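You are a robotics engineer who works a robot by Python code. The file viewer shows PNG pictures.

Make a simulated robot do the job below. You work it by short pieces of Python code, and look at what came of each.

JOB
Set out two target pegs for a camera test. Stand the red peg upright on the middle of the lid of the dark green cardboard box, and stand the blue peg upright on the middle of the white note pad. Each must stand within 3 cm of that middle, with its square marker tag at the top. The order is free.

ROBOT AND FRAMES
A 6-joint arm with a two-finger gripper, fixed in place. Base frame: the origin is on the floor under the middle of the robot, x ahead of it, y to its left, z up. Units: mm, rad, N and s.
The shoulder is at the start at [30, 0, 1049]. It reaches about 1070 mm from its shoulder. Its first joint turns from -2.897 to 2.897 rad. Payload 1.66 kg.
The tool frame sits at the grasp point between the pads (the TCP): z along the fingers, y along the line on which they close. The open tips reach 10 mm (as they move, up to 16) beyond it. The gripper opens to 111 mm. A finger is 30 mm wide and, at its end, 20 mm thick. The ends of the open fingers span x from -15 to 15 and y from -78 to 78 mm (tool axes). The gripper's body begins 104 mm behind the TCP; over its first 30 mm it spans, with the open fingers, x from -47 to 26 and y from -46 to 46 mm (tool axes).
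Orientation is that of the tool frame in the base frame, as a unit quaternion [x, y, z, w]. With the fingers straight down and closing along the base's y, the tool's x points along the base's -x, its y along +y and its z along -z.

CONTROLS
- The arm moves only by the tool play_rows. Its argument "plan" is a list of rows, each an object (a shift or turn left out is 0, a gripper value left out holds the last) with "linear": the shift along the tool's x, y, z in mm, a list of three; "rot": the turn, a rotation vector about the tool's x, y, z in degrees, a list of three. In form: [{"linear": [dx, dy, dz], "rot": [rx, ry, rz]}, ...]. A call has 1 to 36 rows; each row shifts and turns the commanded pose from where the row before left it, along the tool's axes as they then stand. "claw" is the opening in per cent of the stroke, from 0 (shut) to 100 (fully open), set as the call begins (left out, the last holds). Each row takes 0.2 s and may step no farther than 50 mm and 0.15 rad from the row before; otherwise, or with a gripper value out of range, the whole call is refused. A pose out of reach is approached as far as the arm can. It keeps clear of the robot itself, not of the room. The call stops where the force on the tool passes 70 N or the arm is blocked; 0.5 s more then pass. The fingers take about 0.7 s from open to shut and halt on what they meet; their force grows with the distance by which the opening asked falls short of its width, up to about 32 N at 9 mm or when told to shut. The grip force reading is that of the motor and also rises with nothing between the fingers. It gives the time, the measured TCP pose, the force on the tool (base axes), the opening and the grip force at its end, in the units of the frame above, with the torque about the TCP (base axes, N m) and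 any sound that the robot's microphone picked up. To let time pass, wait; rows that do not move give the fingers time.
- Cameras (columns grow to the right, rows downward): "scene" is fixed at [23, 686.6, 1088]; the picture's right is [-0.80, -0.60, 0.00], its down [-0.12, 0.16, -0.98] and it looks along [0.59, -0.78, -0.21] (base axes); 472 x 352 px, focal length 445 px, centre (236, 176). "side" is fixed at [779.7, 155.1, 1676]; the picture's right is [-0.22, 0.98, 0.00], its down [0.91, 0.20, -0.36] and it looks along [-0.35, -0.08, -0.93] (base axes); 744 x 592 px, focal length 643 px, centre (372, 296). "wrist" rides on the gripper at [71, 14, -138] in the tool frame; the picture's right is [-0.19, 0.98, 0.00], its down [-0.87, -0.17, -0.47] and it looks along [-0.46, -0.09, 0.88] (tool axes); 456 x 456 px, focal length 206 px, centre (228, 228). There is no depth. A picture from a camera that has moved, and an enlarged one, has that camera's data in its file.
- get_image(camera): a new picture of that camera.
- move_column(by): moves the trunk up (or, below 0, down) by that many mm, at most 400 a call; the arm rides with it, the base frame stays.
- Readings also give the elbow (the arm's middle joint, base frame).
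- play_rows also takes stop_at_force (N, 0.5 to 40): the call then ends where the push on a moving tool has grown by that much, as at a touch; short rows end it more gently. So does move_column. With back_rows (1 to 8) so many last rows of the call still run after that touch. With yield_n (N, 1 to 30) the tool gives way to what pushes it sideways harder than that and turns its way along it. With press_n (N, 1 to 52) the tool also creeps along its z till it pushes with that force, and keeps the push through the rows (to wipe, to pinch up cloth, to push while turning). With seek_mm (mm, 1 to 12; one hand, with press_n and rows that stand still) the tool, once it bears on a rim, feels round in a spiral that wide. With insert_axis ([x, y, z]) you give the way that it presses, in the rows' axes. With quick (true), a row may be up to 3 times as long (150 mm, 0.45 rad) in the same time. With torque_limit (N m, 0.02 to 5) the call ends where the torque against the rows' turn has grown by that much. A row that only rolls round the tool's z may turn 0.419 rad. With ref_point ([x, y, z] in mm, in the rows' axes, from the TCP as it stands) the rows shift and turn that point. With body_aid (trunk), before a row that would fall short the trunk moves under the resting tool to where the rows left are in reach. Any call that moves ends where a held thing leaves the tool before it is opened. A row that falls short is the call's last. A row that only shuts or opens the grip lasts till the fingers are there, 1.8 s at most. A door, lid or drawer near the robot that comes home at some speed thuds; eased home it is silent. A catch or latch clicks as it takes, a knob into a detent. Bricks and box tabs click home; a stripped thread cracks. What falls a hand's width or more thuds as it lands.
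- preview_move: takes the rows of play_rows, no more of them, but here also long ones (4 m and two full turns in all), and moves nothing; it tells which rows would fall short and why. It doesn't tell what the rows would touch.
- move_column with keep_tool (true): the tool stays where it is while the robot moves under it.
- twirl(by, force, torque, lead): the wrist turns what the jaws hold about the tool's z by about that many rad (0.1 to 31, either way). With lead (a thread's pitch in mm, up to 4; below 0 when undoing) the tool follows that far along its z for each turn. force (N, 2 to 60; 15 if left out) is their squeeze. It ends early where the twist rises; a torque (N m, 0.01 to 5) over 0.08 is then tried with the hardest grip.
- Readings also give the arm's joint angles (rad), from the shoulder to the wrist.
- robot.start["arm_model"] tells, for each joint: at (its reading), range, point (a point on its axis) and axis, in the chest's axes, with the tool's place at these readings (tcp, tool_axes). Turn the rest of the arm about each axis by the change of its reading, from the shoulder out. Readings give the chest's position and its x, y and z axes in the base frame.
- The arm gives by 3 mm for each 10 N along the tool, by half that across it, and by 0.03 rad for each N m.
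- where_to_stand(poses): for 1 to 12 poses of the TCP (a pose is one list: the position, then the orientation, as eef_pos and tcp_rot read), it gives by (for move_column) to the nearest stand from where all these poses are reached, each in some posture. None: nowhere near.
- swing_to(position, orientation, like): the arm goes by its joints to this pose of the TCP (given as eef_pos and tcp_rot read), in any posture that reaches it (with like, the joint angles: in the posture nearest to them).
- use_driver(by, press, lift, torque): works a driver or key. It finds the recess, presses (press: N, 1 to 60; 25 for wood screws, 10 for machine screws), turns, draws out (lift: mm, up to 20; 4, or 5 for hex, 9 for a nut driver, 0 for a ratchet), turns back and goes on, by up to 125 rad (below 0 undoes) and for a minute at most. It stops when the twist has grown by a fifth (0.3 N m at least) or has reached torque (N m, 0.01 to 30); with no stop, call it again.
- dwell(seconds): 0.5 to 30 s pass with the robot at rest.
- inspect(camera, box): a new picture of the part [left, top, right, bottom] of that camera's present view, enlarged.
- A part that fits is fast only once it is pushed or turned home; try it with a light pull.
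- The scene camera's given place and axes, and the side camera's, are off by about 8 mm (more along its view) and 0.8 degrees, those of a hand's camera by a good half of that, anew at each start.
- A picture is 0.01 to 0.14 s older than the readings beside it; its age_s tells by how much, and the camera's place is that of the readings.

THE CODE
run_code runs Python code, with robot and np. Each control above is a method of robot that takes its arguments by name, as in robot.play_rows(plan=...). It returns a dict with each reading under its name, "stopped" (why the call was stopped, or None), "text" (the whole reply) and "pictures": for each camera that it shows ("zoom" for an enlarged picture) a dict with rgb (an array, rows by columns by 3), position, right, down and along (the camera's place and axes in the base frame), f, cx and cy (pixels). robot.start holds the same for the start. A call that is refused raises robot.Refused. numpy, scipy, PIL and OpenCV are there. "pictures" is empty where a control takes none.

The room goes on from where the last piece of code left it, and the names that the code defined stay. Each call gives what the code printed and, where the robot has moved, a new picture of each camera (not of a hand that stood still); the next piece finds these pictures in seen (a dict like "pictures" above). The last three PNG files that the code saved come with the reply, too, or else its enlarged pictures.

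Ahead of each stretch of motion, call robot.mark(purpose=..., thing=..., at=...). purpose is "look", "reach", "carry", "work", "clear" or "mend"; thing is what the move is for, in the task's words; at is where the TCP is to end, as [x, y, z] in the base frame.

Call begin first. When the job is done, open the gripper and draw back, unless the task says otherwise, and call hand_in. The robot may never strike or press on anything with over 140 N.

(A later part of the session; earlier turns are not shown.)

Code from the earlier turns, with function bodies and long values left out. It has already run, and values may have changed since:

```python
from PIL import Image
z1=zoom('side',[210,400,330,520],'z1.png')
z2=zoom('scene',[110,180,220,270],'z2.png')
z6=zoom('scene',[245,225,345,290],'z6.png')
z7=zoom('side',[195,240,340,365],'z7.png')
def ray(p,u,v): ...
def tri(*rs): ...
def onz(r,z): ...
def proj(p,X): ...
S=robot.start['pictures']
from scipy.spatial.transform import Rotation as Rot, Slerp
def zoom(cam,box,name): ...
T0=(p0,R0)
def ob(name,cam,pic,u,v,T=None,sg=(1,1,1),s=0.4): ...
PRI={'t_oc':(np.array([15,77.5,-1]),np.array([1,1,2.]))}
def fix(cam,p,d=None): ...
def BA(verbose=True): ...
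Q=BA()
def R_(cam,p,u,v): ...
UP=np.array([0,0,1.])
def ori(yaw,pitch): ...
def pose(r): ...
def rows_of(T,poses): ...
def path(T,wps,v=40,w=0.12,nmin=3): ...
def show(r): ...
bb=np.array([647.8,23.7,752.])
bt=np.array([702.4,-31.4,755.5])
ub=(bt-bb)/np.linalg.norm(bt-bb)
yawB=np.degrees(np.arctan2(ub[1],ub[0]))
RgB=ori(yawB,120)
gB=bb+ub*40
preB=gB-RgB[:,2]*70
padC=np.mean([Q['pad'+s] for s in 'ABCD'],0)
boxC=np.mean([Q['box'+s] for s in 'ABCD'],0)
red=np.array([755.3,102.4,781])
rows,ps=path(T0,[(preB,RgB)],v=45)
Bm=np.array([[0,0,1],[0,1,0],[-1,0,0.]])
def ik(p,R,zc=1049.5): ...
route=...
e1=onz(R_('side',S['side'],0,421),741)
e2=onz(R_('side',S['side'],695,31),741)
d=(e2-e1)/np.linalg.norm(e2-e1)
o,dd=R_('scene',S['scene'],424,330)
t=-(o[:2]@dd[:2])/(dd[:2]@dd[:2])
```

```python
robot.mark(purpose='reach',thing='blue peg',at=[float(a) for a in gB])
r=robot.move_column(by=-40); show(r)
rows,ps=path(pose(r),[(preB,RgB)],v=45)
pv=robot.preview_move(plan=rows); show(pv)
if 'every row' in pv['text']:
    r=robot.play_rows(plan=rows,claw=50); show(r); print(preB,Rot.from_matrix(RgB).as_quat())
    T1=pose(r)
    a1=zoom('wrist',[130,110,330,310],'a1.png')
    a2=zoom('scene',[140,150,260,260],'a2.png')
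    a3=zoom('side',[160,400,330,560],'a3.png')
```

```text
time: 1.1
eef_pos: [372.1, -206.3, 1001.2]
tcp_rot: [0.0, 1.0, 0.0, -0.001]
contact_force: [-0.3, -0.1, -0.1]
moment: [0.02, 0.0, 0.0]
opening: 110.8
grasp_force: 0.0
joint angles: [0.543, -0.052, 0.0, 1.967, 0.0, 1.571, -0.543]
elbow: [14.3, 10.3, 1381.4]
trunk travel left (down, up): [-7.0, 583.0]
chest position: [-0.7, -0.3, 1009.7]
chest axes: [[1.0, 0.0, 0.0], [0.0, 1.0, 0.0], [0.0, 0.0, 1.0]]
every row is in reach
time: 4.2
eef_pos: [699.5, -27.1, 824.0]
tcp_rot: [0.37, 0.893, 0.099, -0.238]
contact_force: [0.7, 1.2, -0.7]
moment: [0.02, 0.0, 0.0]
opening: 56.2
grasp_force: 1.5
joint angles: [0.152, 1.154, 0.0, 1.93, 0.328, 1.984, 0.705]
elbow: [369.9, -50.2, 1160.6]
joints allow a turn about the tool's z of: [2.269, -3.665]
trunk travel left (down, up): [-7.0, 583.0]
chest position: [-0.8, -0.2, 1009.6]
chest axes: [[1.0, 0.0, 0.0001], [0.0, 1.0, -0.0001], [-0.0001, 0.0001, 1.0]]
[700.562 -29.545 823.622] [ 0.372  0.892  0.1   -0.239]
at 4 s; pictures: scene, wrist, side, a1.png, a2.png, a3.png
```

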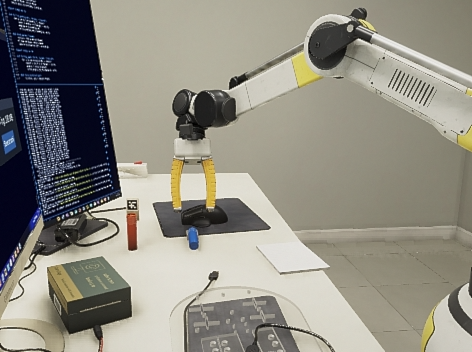

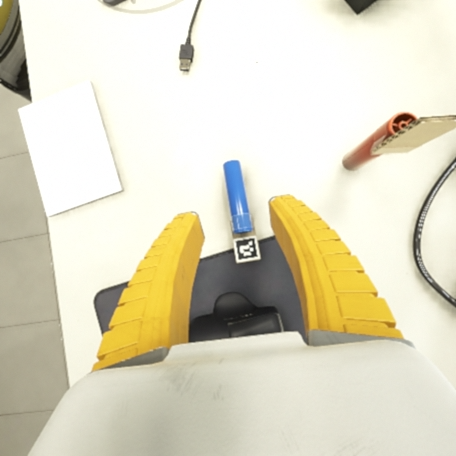

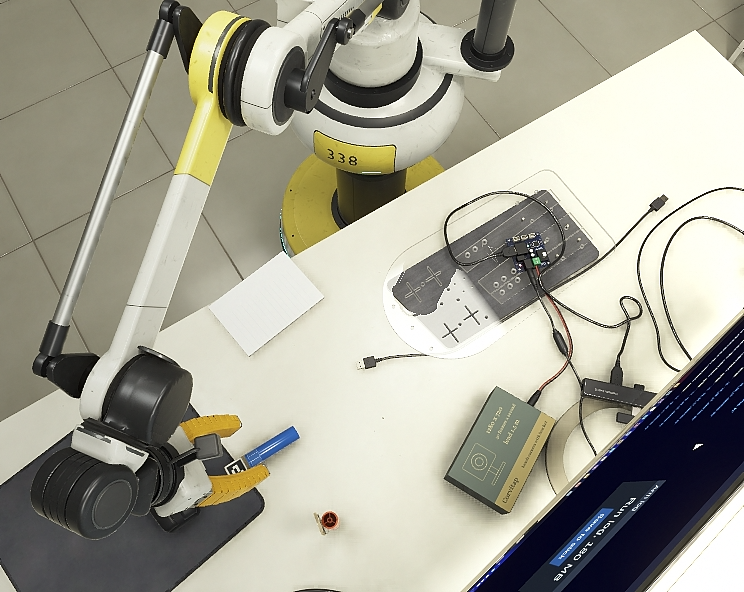

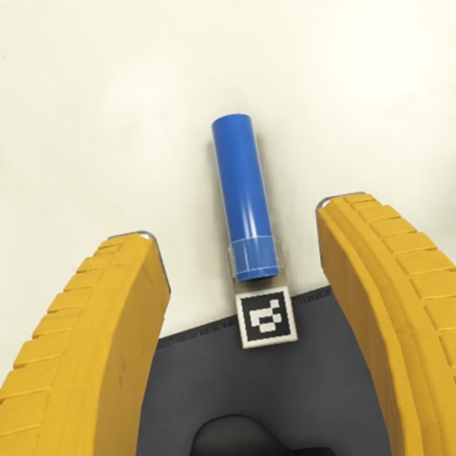

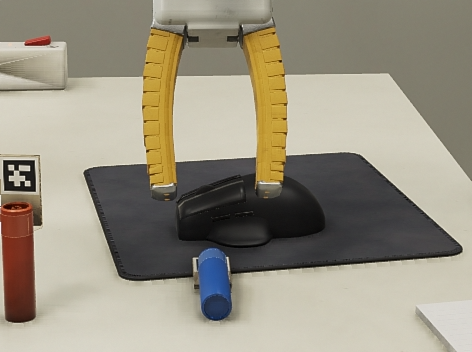

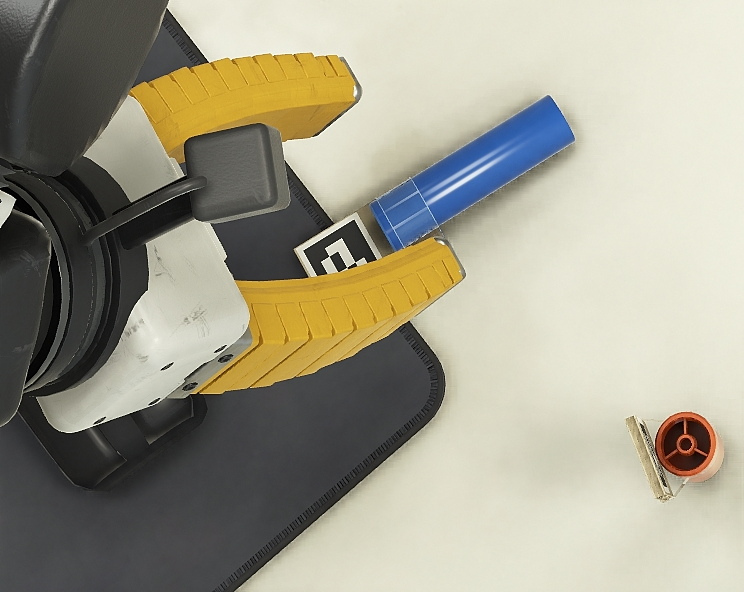

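```python
W1=seen['wrist']
a4=zoom('scene',[155,152,235,216],'a4.png')
a5=zoom('wrist',[180,150,300,270],'a5.png')
a6=zoom('wrist',[330,80,456,206],'a6.png')
```

```text
at 4 s; pictures: a4.png, a5.png, a6.png
```

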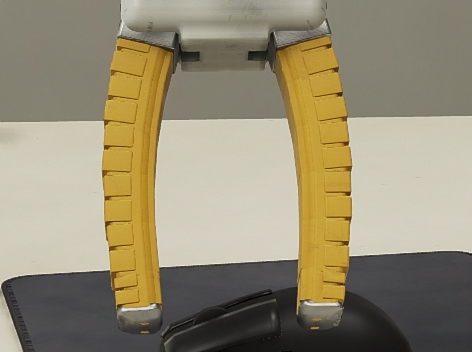

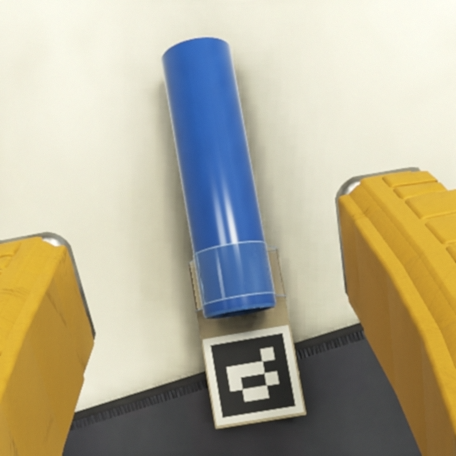

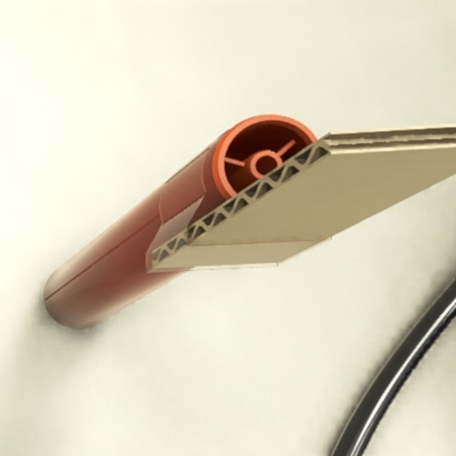

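```python
a7=zoom('wrist',[0,20,210,230],'a7.png')
a8=zoom('side',[175,405,295,520],'a8.png')
Image.fromarray(a4['rgb']).resize((944,704),Image.LANCZOS).save('a4b.png')
```

```text
at 4 s; pictures: a7.png, a8.png, a4b.png
```

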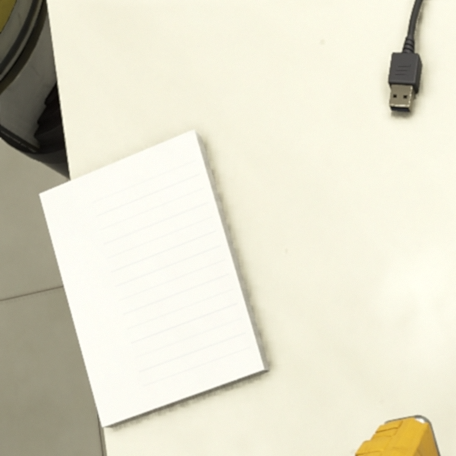

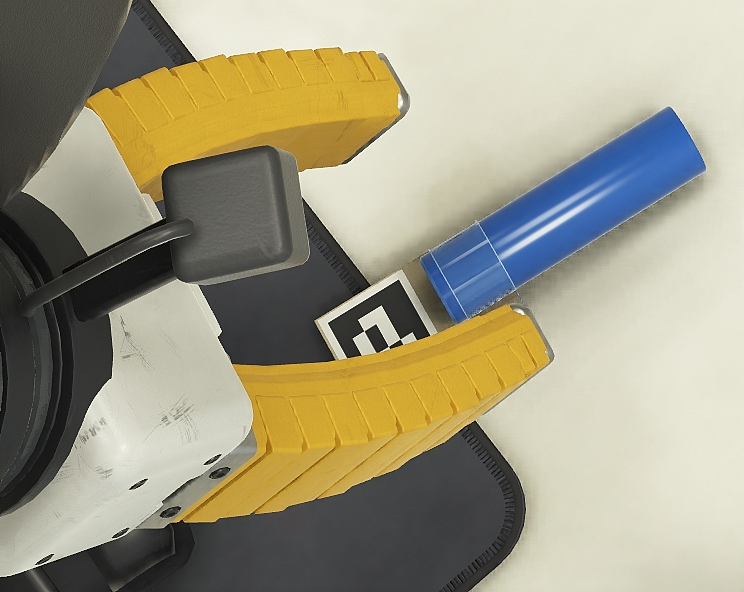

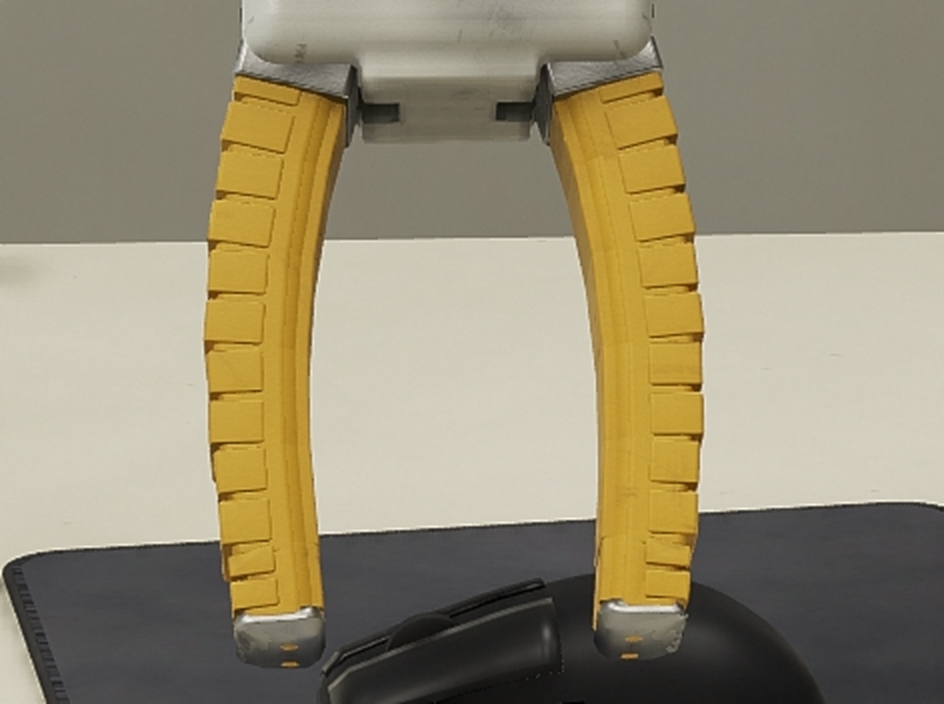

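```python
ob('padA','wrist',a7,39,194);ob('padB','wrist',a7,194,129);ob('padC','wrist',a7,265,369);ob('padD','wrist',a7,103,427);ob('usb','wrist',a7,399.5,106,s=.6)
ob('redtop','wrist',a6,266,164)
ob('tagB1','wrist',a5,215,430);ob('tagB2','wrist',a5,306,414);ob('tagB2','side',z1,190,412)
ob('mk1','side',z1,157,334);ob('mk1','wrist',a5,222,417)
ob('mk2','side',z1,194,399);ob('mk2','wrist',a5,295,405)
ob('mk3','side',z1,262,358);ob('mk3','wrist',a5,281.5,333)
ob('mk4','side',z1,225,293);ob('mk4','wrist',a5,210,346)
for n,sg,a in [('t_s1',(-1,1,1),(45,559)),('t_s1',(1,1,1),(139,483.5)),('t_s2',(-1,1,1),(120,533)),('t_s2',(1,1,1),(212,459.5)),('t_s3',(-1,1,1),(171,512)),('t_s3',(1,1,1),(220,473))]:
    ob(n,'side',a8,*a,T=T1,sg=sg)
ob('t_d1','scene',a4,145,322,T1,(1,1,1));ob('t_d1','scene',a4,145,332,T1,(-1,1,1));ob('t_d1','scene',a4,316.5,319,T1,(1,-1,1));ob('t_d1','scene',a4,315,328,T1,(-1,-1,1))
PRI['t_d1']=(np.array([7,37,15.5]),np.array([3,2,1.]))
Q=BA()
bb,e=tri(R_('side',z1,502.5,157),R_('scene',z2,349,257),R_('wrist',a5,195.5,52));print(bb,e)
bt,e=tri(R_('side',z1,264,302.5),R_('wrist',a5,239,309));print(bt,e)
def plane(cam,p,a,b):
    o,d1=R_(cam,p,*a);o,d2=R_(cam,p,*b);n=np.cross(d1,d2);return o,n/np.linalg.norm(n)
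ub=(bt-bb)/np.linalg.norm(bt-bb);print(ub,np.degrees(np.arctan2(ub[1],ub[0])),np.degrees(np.arcsin(ub[2])))
print('pad bottom',tri(R_('side',z7,285,556),R_('scene',z6,53,130)),tri(R_('side',z7,640,274),R_('scene',z6,166,258)))
```

```text
scene [ -2.169  -5.458 -11.664   0.005  -0.012  -0.015]
side [  3.965  -4.532 -10.049  -0.      0.009   0.001]
wrist [-6.783  0.874 -3.744 -0.003 -0.003 -0.006]
boxA [531.8 292.8 790.9] [0.8 0.8 1.1]
boxB [562.  381.4 791.1] [0.9 0.8 1.1]
boxC [697.6 335.3 791.1] [0.9 0.7 1.1]
boxD [667.6 247.1 791.1] [0.8 0.6 1.1]
boxDb [668.  246.4 743.8] [0.8 0.8 1.6]
c1 [400.3 149.8 751.3] [0.8 0.9 1. ]
c2 [366.4 176.6 751.3] [0.8 1.  1. ]
c3 [453.4 218.9 751.3] [0.8 0.9 1. ]
h1 [430.4 124.6 751.3] [0.8 0.9 1. ]
h2 [458.3 159.6 751.3] [0.8 0.9 1. ]
h3 [484.9 193.9 751.3] [0.8 0.9 1. ]
mk1 [720.  -56.9 750.4] [0.5 1.1 5.9]
mk2 [735.1 -41.2 751.6] [0.6 0.7 3.9]
mk3 [719.8 -26.3 747.4] [0.5 0.6 3.8]
mk4 [704.6 -42.1 746.6] [0.6 0.9 5.5]
padA [374.4 -69.3 746.2] [0.6 0.7 0.9]
padB [436.8  14.8 746.2] [0.5 0.7 0.8]
padC [555.4 -73.3 746.2] [0.5 0.6 0.9]
padD [ 492.9 -157.4  746.2] [0.6 0.7 0.9]
redtop [758.  106.5 819.8] [0.6 0.5 0.9]
t_d1 [ 7.9 35.5 15.2] [1.6 0.4 0.8]
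t_oc [14.2 78.1 -1.4] [0.4 0.4 1. ]
t_s1 [  15.3   44.4 -146.3] [0.2 0.6 1. ]
t_s2 [  15.2   44.4 -122.2] [0.2 0.6 1. ]
t_s3 [   8.3   45.5 -114.6] [0.2 0.5 1. ]
tagB1 [720.4 -61.4 748.5] [0.5 0.6 1.7]
tagB2 [738.9 -41.2 752.6] [0.6 0.7 3.7]
tagR1 [753.9  89.6 852.6] [0.9 0.9 1.8]
tagR2 [775.3 106.3 852.8] [1.  0.9 1.8]
usb [534.3  89.2 746.3] [0.7 0.7 1.1]
rms 0.4015184461314007 []
[650.108  26.963 751.979] [0.1, 0.1, 0.1]
[705.583 -27.743 759.228] [0.0, 0.0]
[ 0.709 -0.699  0.093] -44.600205326148185 5.315492528075837
pad bottom (array([555.454, -73.666, 740.868]), [0.3, 0.3]) (array([436.668,  14.284, 740.74 ]), [0.0, 0.0])
at 4 s; pictures: none, as the robot has not moved
```

```python
RgB=ori(-44.7,120); gB=bb+ub*45; gB[2]=762
robot.mark(purpose='reach',thing='blue peg',at=[float(a) for a in gB])
rows,ps=path(T1,[(gB,RgB)],v=14)
print(len(rows),gB,ik(gB,RgB,1009.6))
r=robot.play_rows(plan=rows,claw=38,stop_at_force=5); show(r); T2=pose(r)
b1=zoom('wrist',[160,140,320,300],'b1.png')
b2=zoom('scene',[155,195,235,259],'b2.png')
b3=zoom('side',[205,395,325,505],'b3.png')
```

```text
7 [682.011  -4.498 762.   ] [0.124 1.184 2.093 0.338 1.978 0.726]
time: 7.5
eef_pos: [683.2, -6.9, 762.1]
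tcp_rot: [0.37, 0.893, 0.099, -0.238]
contact_force: [0.7, -0.1, -0.3]
moment: [0.01, -0.02, -0.01]
opening: 42.2
grasp_force: 2.4
joint angles: [0.127, 1.189, 0.0, 2.087, 0.339, 1.976, 0.73]
elbow: [372.2, -43.0, 1147.5]
joints allow a turn about the tool's z of: [2.269, -3.665]
trunk travel left (down, up): [-7.0, 583.0]
chest position: [-0.7, -0.2, 1009.6]
chest axes: [[1.0, 0.0, 0.0], [0.0, 1.0, -0.0001], [0.0, 0.0001, 1.0]]
at 8 s; pictures: scene, wrist, side, b1.png, b2.png, b3.png
```

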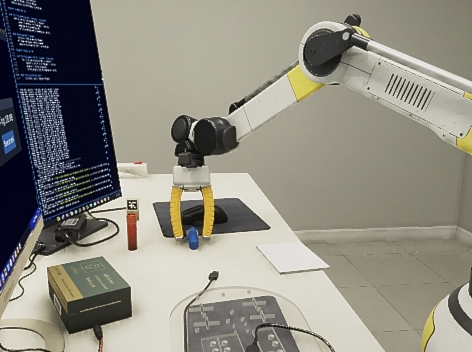

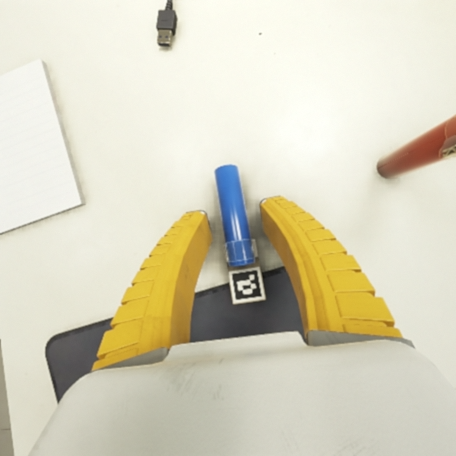

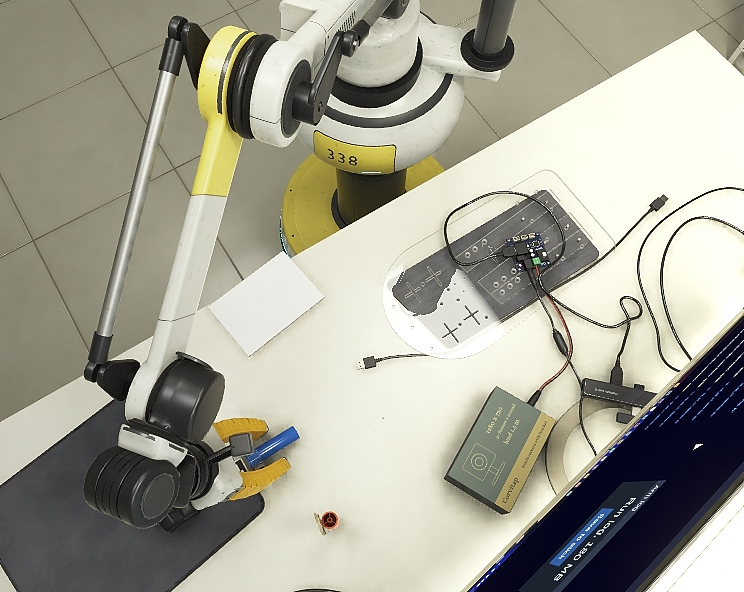

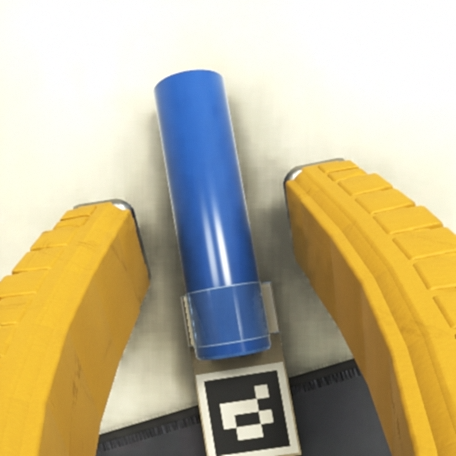

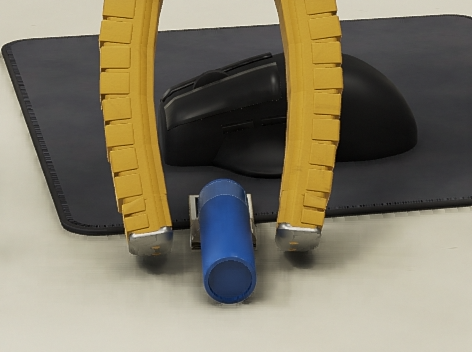

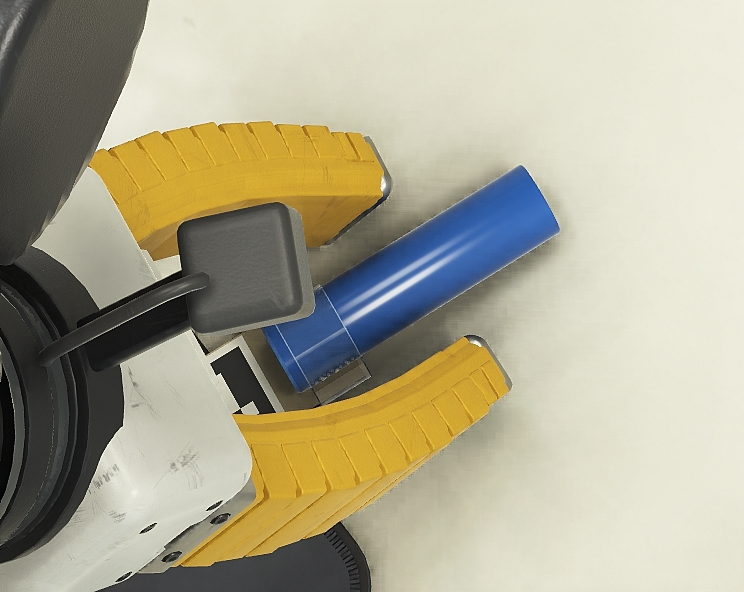

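```python
r=robot.play_rows(plan=[{'linear':[0,0,0]}],claw=12); show(r); T3=pose(r)
c1=zoom('wrist',[160,150,320,310],'c1.png')
c2=zoom('scene',[155,195,235,259],'c2.png')
c3=zoom('side',[205,395,325,505],'c3.png')
```

```text
time: 8.4
eef_pos: [683.3, -7.0, 762.4]
tcp_rot: [0.37, 0.893, 0.098, -0.237]
contact_force: [-0.3, -1.2, -0.3]
mean force: [0.01, -0.07, 0.27]
moment: [0.0, -0.01, 0.0]
opening: 18.6
grasp_force: 15.8
joint angles: [0.127, 1.187, 0.0, 2.087, 0.339, 1.974, 0.73]
elbow: [374.5, -44.5, 1151.8]
joints allow a turn about the tool's z of: [2.269, -3.665]
trunk travel left (down, up): [-7.0, 583.0]
chest position: [-0.7, -0.3, 1009.6]
chest axes: [[1.0, 0.0, 0.0], [0.0, 1.0, 0.0], [0.0, 0.0, 1.0]]
at 8 s; pictures: scene, wrist, side, c1.png, c2.png, c3.png
```

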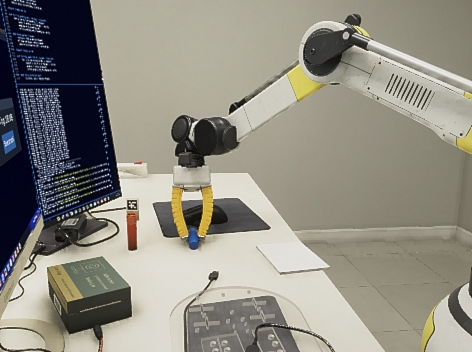

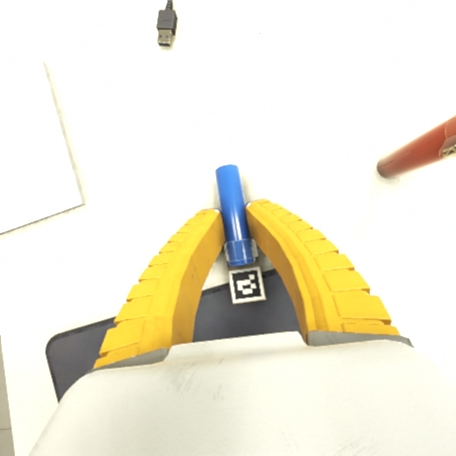

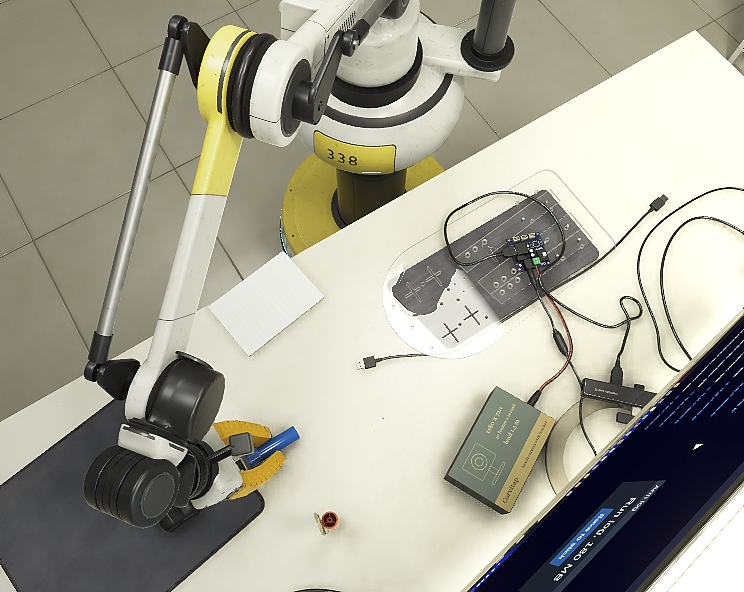

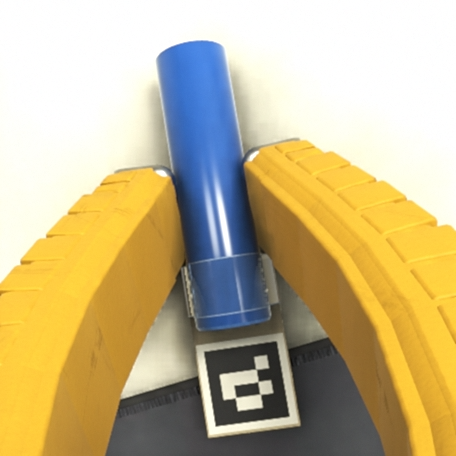

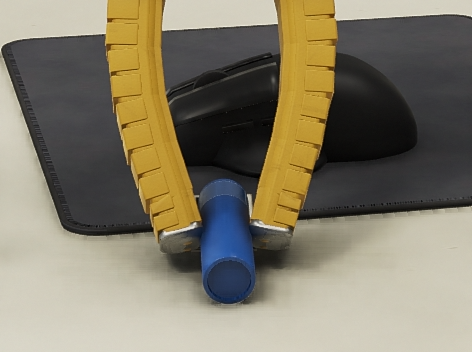

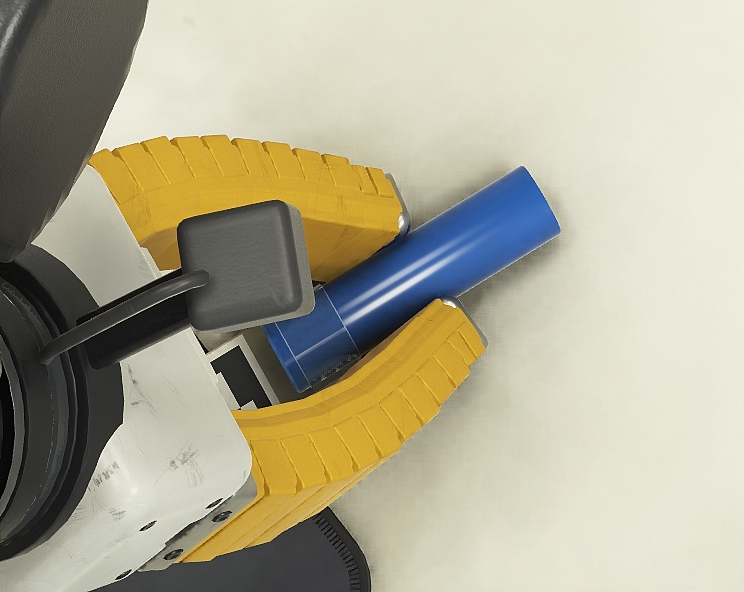

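```python
padC=np.mean([Q['pad'+s] for s in 'ABCD'],0); boxC=np.mean([Q['box'+s] for s in 'ABCD'],0)
base_t=T3[1].T@(bb-T3[0])
Rp=ori(-94,34.3); plB=padC-Rp@base_t
print(base_t,plB,ik(plB,Rp,1009.6))
robot.mark(purpose='carry',thing='blue peg',at=[float(a) for a in plB])
rows,ps=path(T3,[(T3[0]+[0,0,20],T3[1]),(T3[0]+[-15,-4,55],ori(-48,113))],v=20)
r=robot.play_rows(plan=rows); show(r); T4=pose(r)
d1=zoom('wrist',[160,150,320,310],'d1.png')
d2=zoom('scene',[150,160,260,250],'d2.png')
```

```text
[36.075  0.544 32.591] [464.813 -64.706 794.368] [-0.304  0.815  2.854 -0.938  1.877  1.788]
time: 9.7
eef_pos: [668.8, -14.1, 815.0]
tcp_rot: [0.397, 0.895, 0.084, -0.186]
contact_force: [0.1, 0.1, -0.5]
moment: [0.01, 0.01, 0.02]
opening: 18.6
grasp_force: 16.1
joint angles: [0.122, 0.983, 0.0, 2.091, 0.278, 1.876, 0.754]
elbow: [339.2, -37.5, 1213.8]
joints allow a turn about the tool's z of: [2.094, -3.665]
trunk travel left (down, up): [-7.0, 583.0]
chest position: [-0.6, -0.3, 1009.6]
chest axes: [[1.0, 0.0, -0.0001], [0.0, 1.0, 0.0001], [0.0001, -0.0001, 1.0]]
at 10 s; pictures: scene, wrist, side, d1.png, d2.png
```

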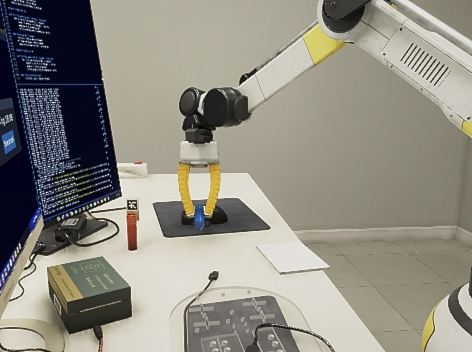

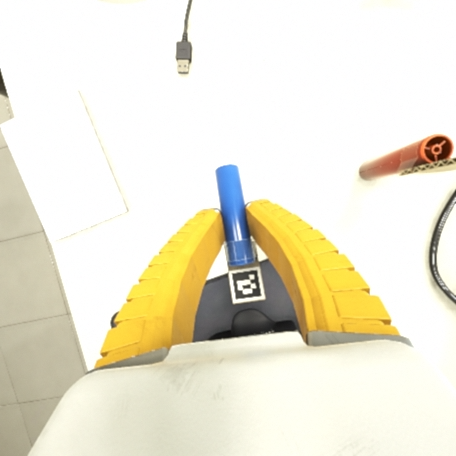

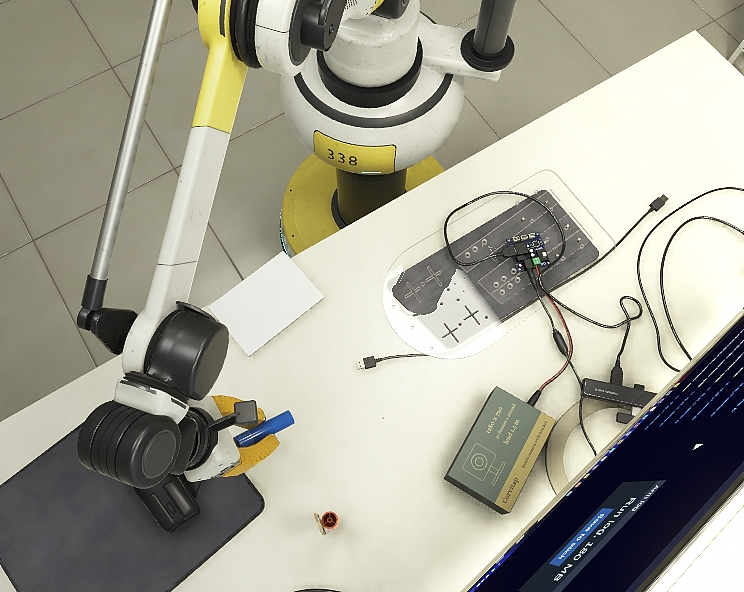

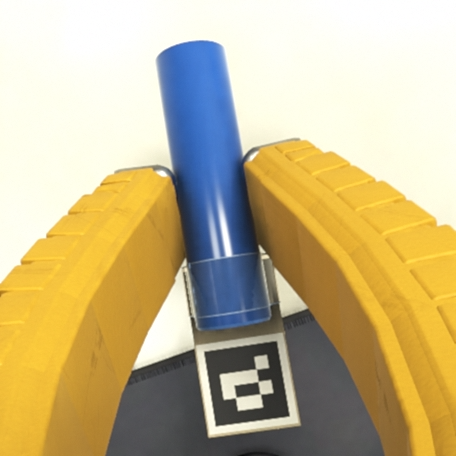

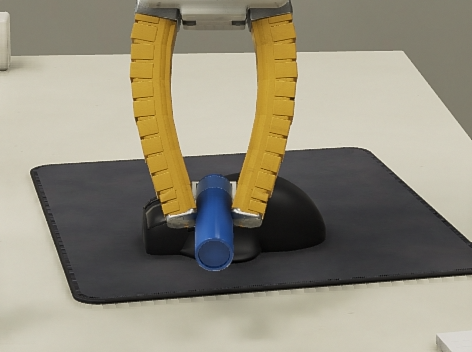

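```python
rows,ps=path(T4,[((T4[0]+plB)/2*[1,1,0]+[0,0,842],Slerp([0,1],Rot.from_matrix([T4[1],Rp]))(.5).as_matrix()),(plB+UP*22,Rp)],v=35,w=0.135)
J=np.array([ik(*p,1009.6) for p in ps]);print(len(rows),J.max(0),J.min(0))
pv=robot.preview_move(plan=rows); show(pv)
if 'every row' in pv['text']:
    r=robot.play_rows(plan=rows); show(r); T5=pose(r)
    e1=zoom('wrist',[160,150,320,310],'e1.png')
    e2=zoom('scene',[240,180,350,275],'e2.png')
    e3=zoom('side',[200,250,350,370],'e3.png')
```

```text
16 [0.123 0.969 2.803 0.268 1.877 1.788] [-0.304  0.56   2.102 -0.938  1.633  0.761]
every row is in reach
time: 13.2
eef_pos: [467.0, -60.6, 817.9]
tcp_rot: [0.649, 0.6, -0.343, 0.319]
contact_force: [-0.3, -0.2, 0.3]
moment: [0.04, -0.02, 0.04]
opening: 18.6
grasp_force: 15.6
joint angles: [-0.312, 0.752, 0.0, 2.793, -0.937, 1.887, 1.798]
elbow: [273.8, 81.7, 1285.7]
joints allow a turn about the tool's z of: [1.222, -4.712]
trunk travel left (down, up): [-7.0, 583.0]
chest position: [-0.6, -0.3, 1009.6]
chest axes: [[1.0, 0.0, -0.0002], [0.0, 1.0, 0.0], [0.0002, 0.0, 1.0]]
at 13 s; pictures: scene, wrist, side, e1.png, e2.png, e3.png
```

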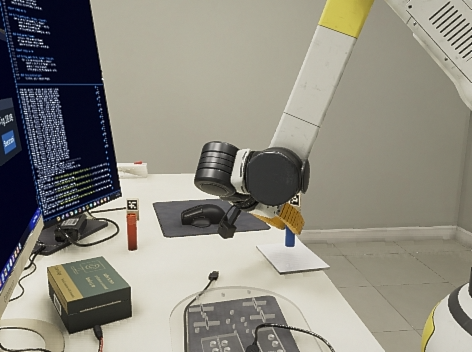

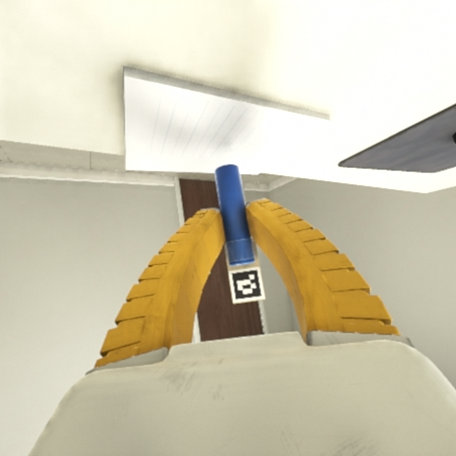

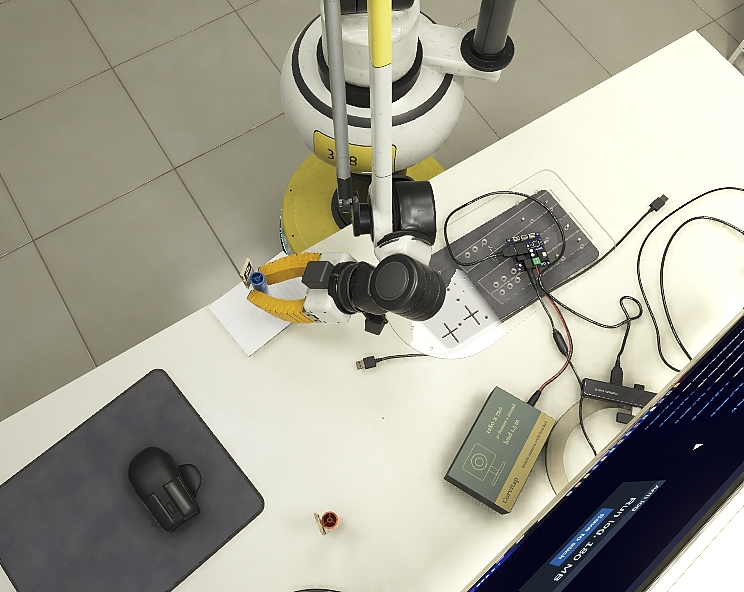

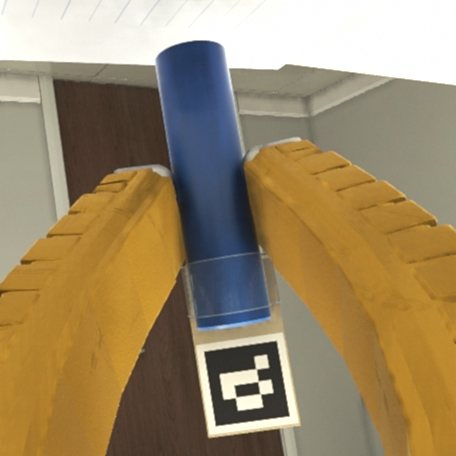

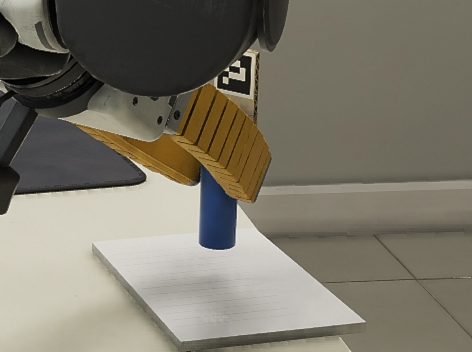

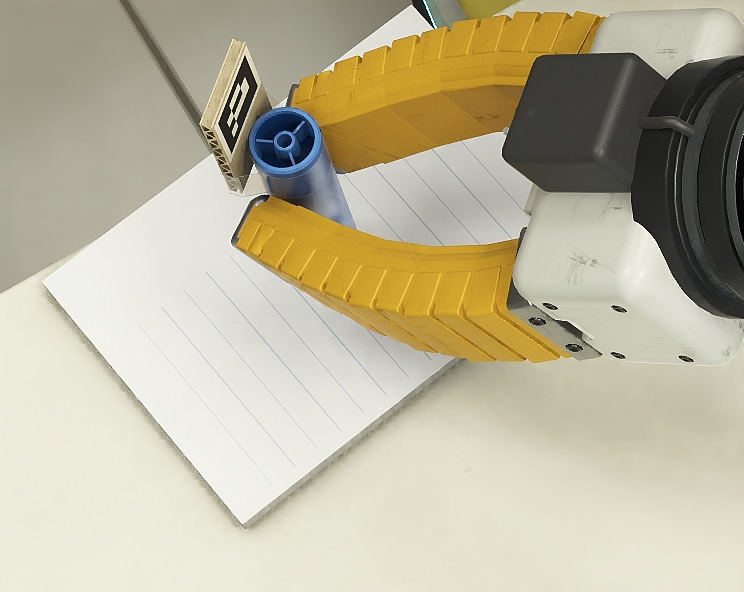

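```python
foot,e=tri(R_('scene',e2,217,243),R_('wrist',e1,190,53.5));print(foot,e)
top,e=tri(R_('side',e3,285,141),R_('wrist',e1,234,324));print(top,e)
ax=(top-foot);print(np.linalg.norm(ax),np.degrees(ax[:2]/ax[2]))
print('pred foot',T5[0]+T5[1]@base_t,padC)
print('tag corner',tri(R_('side',e3,246,42),R_('wrist',e1,209,437)),tri(R_('side',e3,213,126),R_('wrist',e1,300,425)))
for n,uv in zip('ABC',[(126,168),(124,73),(329,119)]): print(n,proj(fix('wrist',seen['wrist']),Q['pad'+n]),uv)
e4=zoom('scene',[255,198,330,256],'e4.png')
from PIL import ImageDraw
im=Image.fromarray(e4['rgb']).resize((944,704),Image.LANCZOS);dr=ImageDraw.Draw(im);fp=fix('scene',e4)
v=foot-fp['position'];s=np.cross(v,UP);s/=np.linalg.norm(s)
for k in(-12.5,12.5): dr.line([tuple(2*proj(fp,foot+s*k)),tuple(2*proj(fp,foot+s*k+UP*110))],fill='red')
im.save('e4.png')
```

```text
[464.36  -64.564 769.367] [1.1, 1.1]
[465.293 -68.668 846.447] [1.6, 1.6]
77.19489107371643 [ 0.694 -3.05 ]
pred foot [467.143 -67.346 769.751] [464.895 -71.322 746.201]
tag corner (array([451.032, -78.686, 878.845]), [1.4, 1.4]) (array([477.781, -80.555, 878.963]), [1.2, 1.2])
A [130.817 169.502] (126, 168)
B [133.731  78.28 ] (124, 73)
C [333.837 122.113] (329, 119)
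at 13 s; pictures: e4.png
```

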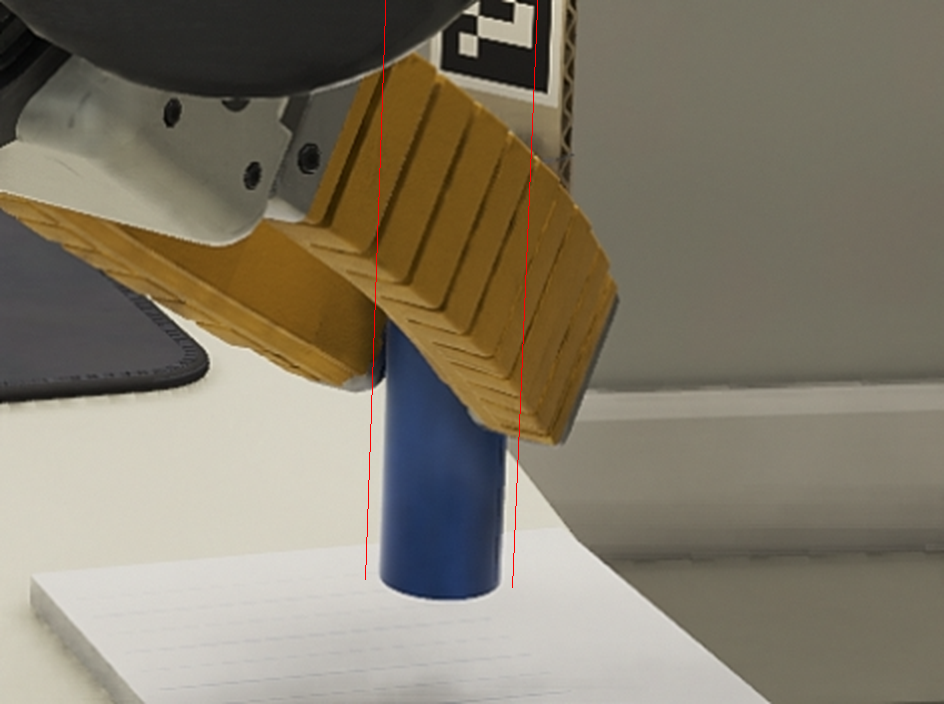

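```python
ns=[plane('scene',e4,(194,160),(190,290))[1],plane('scene',e4,(253,217.5),(250,292.5))[1],plane('wrist',e1,(157,58),(194,315))[1],plane('wrist',e1,(224,48),(270,308))[1],plane('side',e3,(320,130),(355.5,228))[1]]
print([round(float(np.degrees(n[2])),2) for n in ns])
ax=np.linalg.svd(np.array(ns))[2][-1];ax*=np.sign(ax[2]);print(np.degrees(ax[:2]/ax[2]))
o,n=plane('scene',e4,(223.5,200),(220,291));o2,d2=R_('side',e3,285,141);print('top by fixed cams',o2+d2*((o-o2)@n)/(d2@n))
print(np.degrees(np.arcsin(T5[1][2])))
```

```text
[-0.32, -0.08, -0.63, 0.39, 0.33]
[-0.038  0.469]
top by fixed cams [466.721 -68.941 845.776]
[-55.844   0.141 -34.156]
at 13 s; pictures: none, as the robot has not moved
```

```python
def descend(T,dxy,fast,slow,step=0.6):
    fr=np.cumsum(fast)/np.sum(fast); zs=np.cumsum(fast)
    ps=[(T[0]+np.array([dxy[0]*f,dxy[1]*f,-z]),T[1]) for f,z in zip(fr,zs)]
    ps+=[(ps[len(fast)-1][0]-UP*step*(i+1),T[1]) for i in range(slow)]
    return rows_of(T,ps)
robot.mark(purpose='carry',thing='blue peg',at=[465.5,-62.8,794.5])
r=robot.play_rows(plan=descend(T5,(-1.5,-2.2),[3,4.5,4.5,3.5,2,1],16),stop_at_force=2.0); show(r); T6=pose(r)
f1=zoom('wrist',[160,150,320,310],'f1.png')
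f2=zoom('scene',[250,205,340,275],'f2.png')
f3=zoom('side',[200,250,350,370],'f3.png')
```

```text
time: 16.2
eef_pos: [463.2, -62.7, 797.3]
tcp_rot: [0.649, 0.601, -0.341, 0.318]
contact_force: [-1.0, -0.6, 0.0]
moment: [-0.01, -0.04, 0.02]
opening: 18.6
grasp_force: 15.7
joint angles: [-0.307, 0.808, 0.0, 2.848, -0.935, 1.883, 1.794]
elbow: [289.2, 82.5, 1269.5]
joints allow a turn about the tool's z of: [1.222, -4.712]
trunk travel left (down, up): [-7.0, 583.0]
chest position: [-0.7, -0.3, 1009.6]
chest axes: [[1.0, 0.0, 0.0], [0.0, 1.0, 0.0], [0.0, 0.0, 1.0]]
stopped in row 13: the force on the tool changed by as much as was asked; the commanded pose now lies on the row's line, as far along as the tool got
at 16 s; pictures: scene, wrist, side, f1.png, f2.png, f3.png
```

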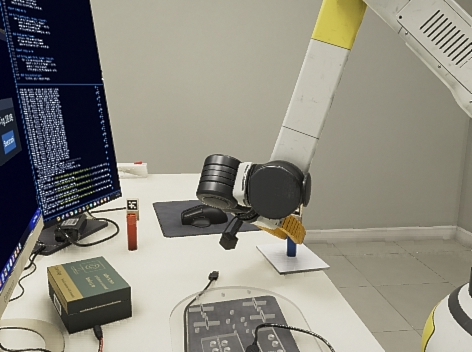

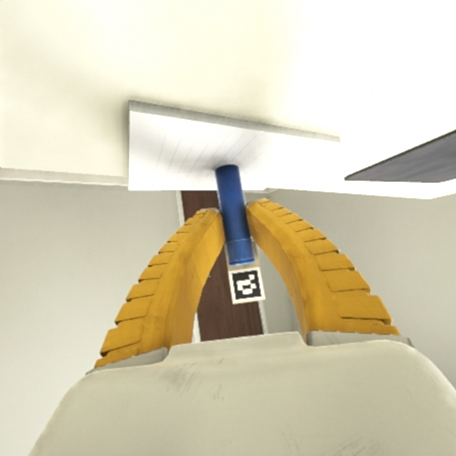

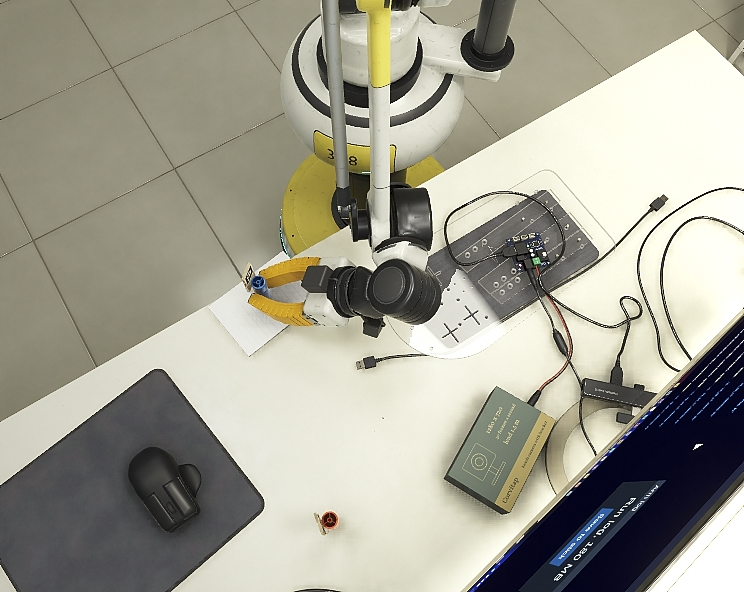

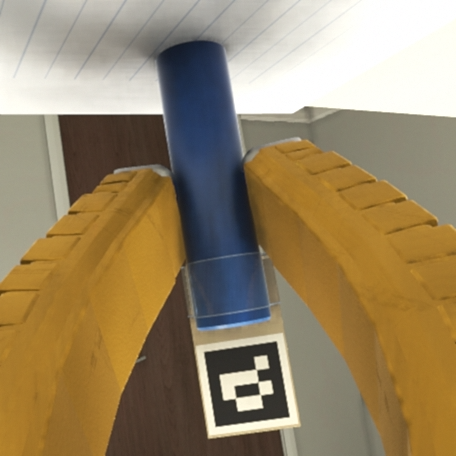

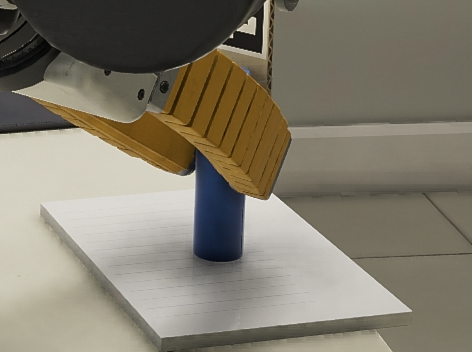

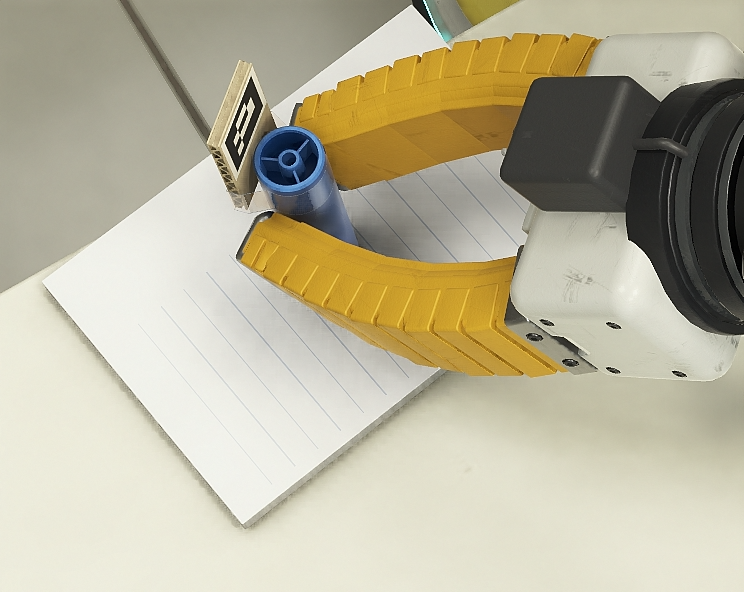

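```python
o,n=plane('scene',f2,(220,196),(217.5,255));o2,d2=R_('side',f3,290,160);top=o2+d2*((o-o2)@n)/(d2@n);print('top',top)
o,d=R_('scene',f2,217,261.5);t=(np.linalg.norm(top[:2]-o[:2])-10.4)/np.linalg.norm(d[:2]);print('foot front',o+d*t)
g1=zoom('scene',[270,236,315,270],'g1.png')
g2=zoom('wrist',[190,135,266,211],'g2.png')
g3=zoom('wrist',[115,40,355,280],'g3.png')
```

```text
top [463.815 -71.981 823.037]
foot front [458.828 -62.851 747.379]
at 16 s; pictures: g1.png, g2.png, g3.png
```

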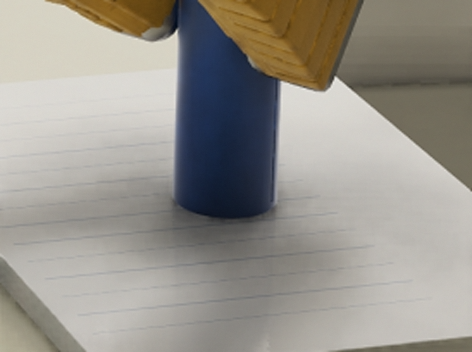

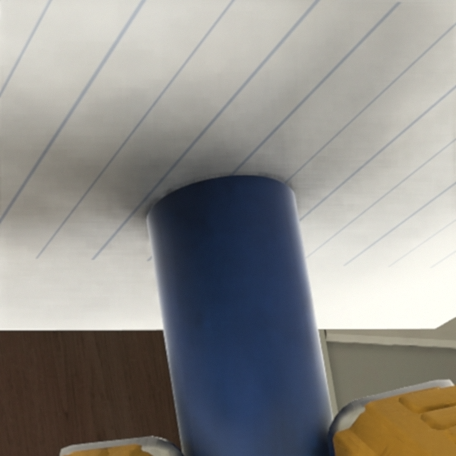

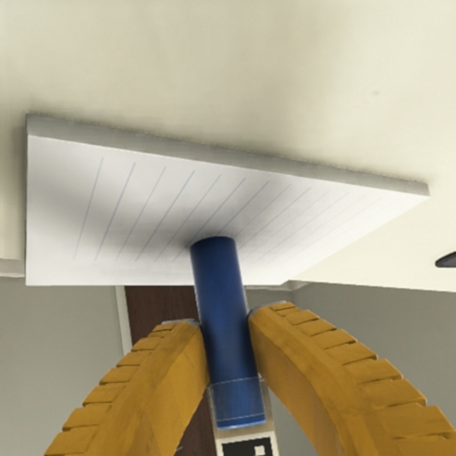

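```python
backB=T6[0]-T6[1][:,2]*55+UP*12
robot.mark(purpose='clear',thing='blue peg',at=[float(a) for a in backB])
r=robot.play_rows(plan=[{'linear':[0,0,0]}],claw=48); show(r); T7=pose(r)
h1=zoom('wrist',[160,150,320,310],'h1.png')
h2=zoom('scene',[250,205,340,275],'h2.png')
h3=zoom('side',[200,250,350,370],'h3.png')
```

```text
time: 17.2
eef_pos: [463.3, -62.7, 797.3]
tcp_rot: [0.649, 0.601, -0.341, 0.318]
contact_force: [0.2, 0.1, -0.6]
mean force: [-0.13, 0.14, 0.24]
moment: [0.0, 0.02, 0.02]
opening: 53.8
grasp_force: 1.8
joint angles: [-0.307, 0.808, 0.0, 2.848, -0.935, 1.883, 1.794]
elbow: [289.2, 82.5, 1269.5]
joints allow a turn about the tool's z of: [1.222, -4.712]
trunk travel left (down, up): [-7.0, 583.0]
chest position: [-0.7, -0.3, 1009.6]
chest axes: [[1.0, 0.0, 0.0], [0.0, 1.0, 0.0], [0.0, 0.0, 1.0]]
at 17 s; pictures: scene, wrist, side, h1.png, h2.png, h3.png
```

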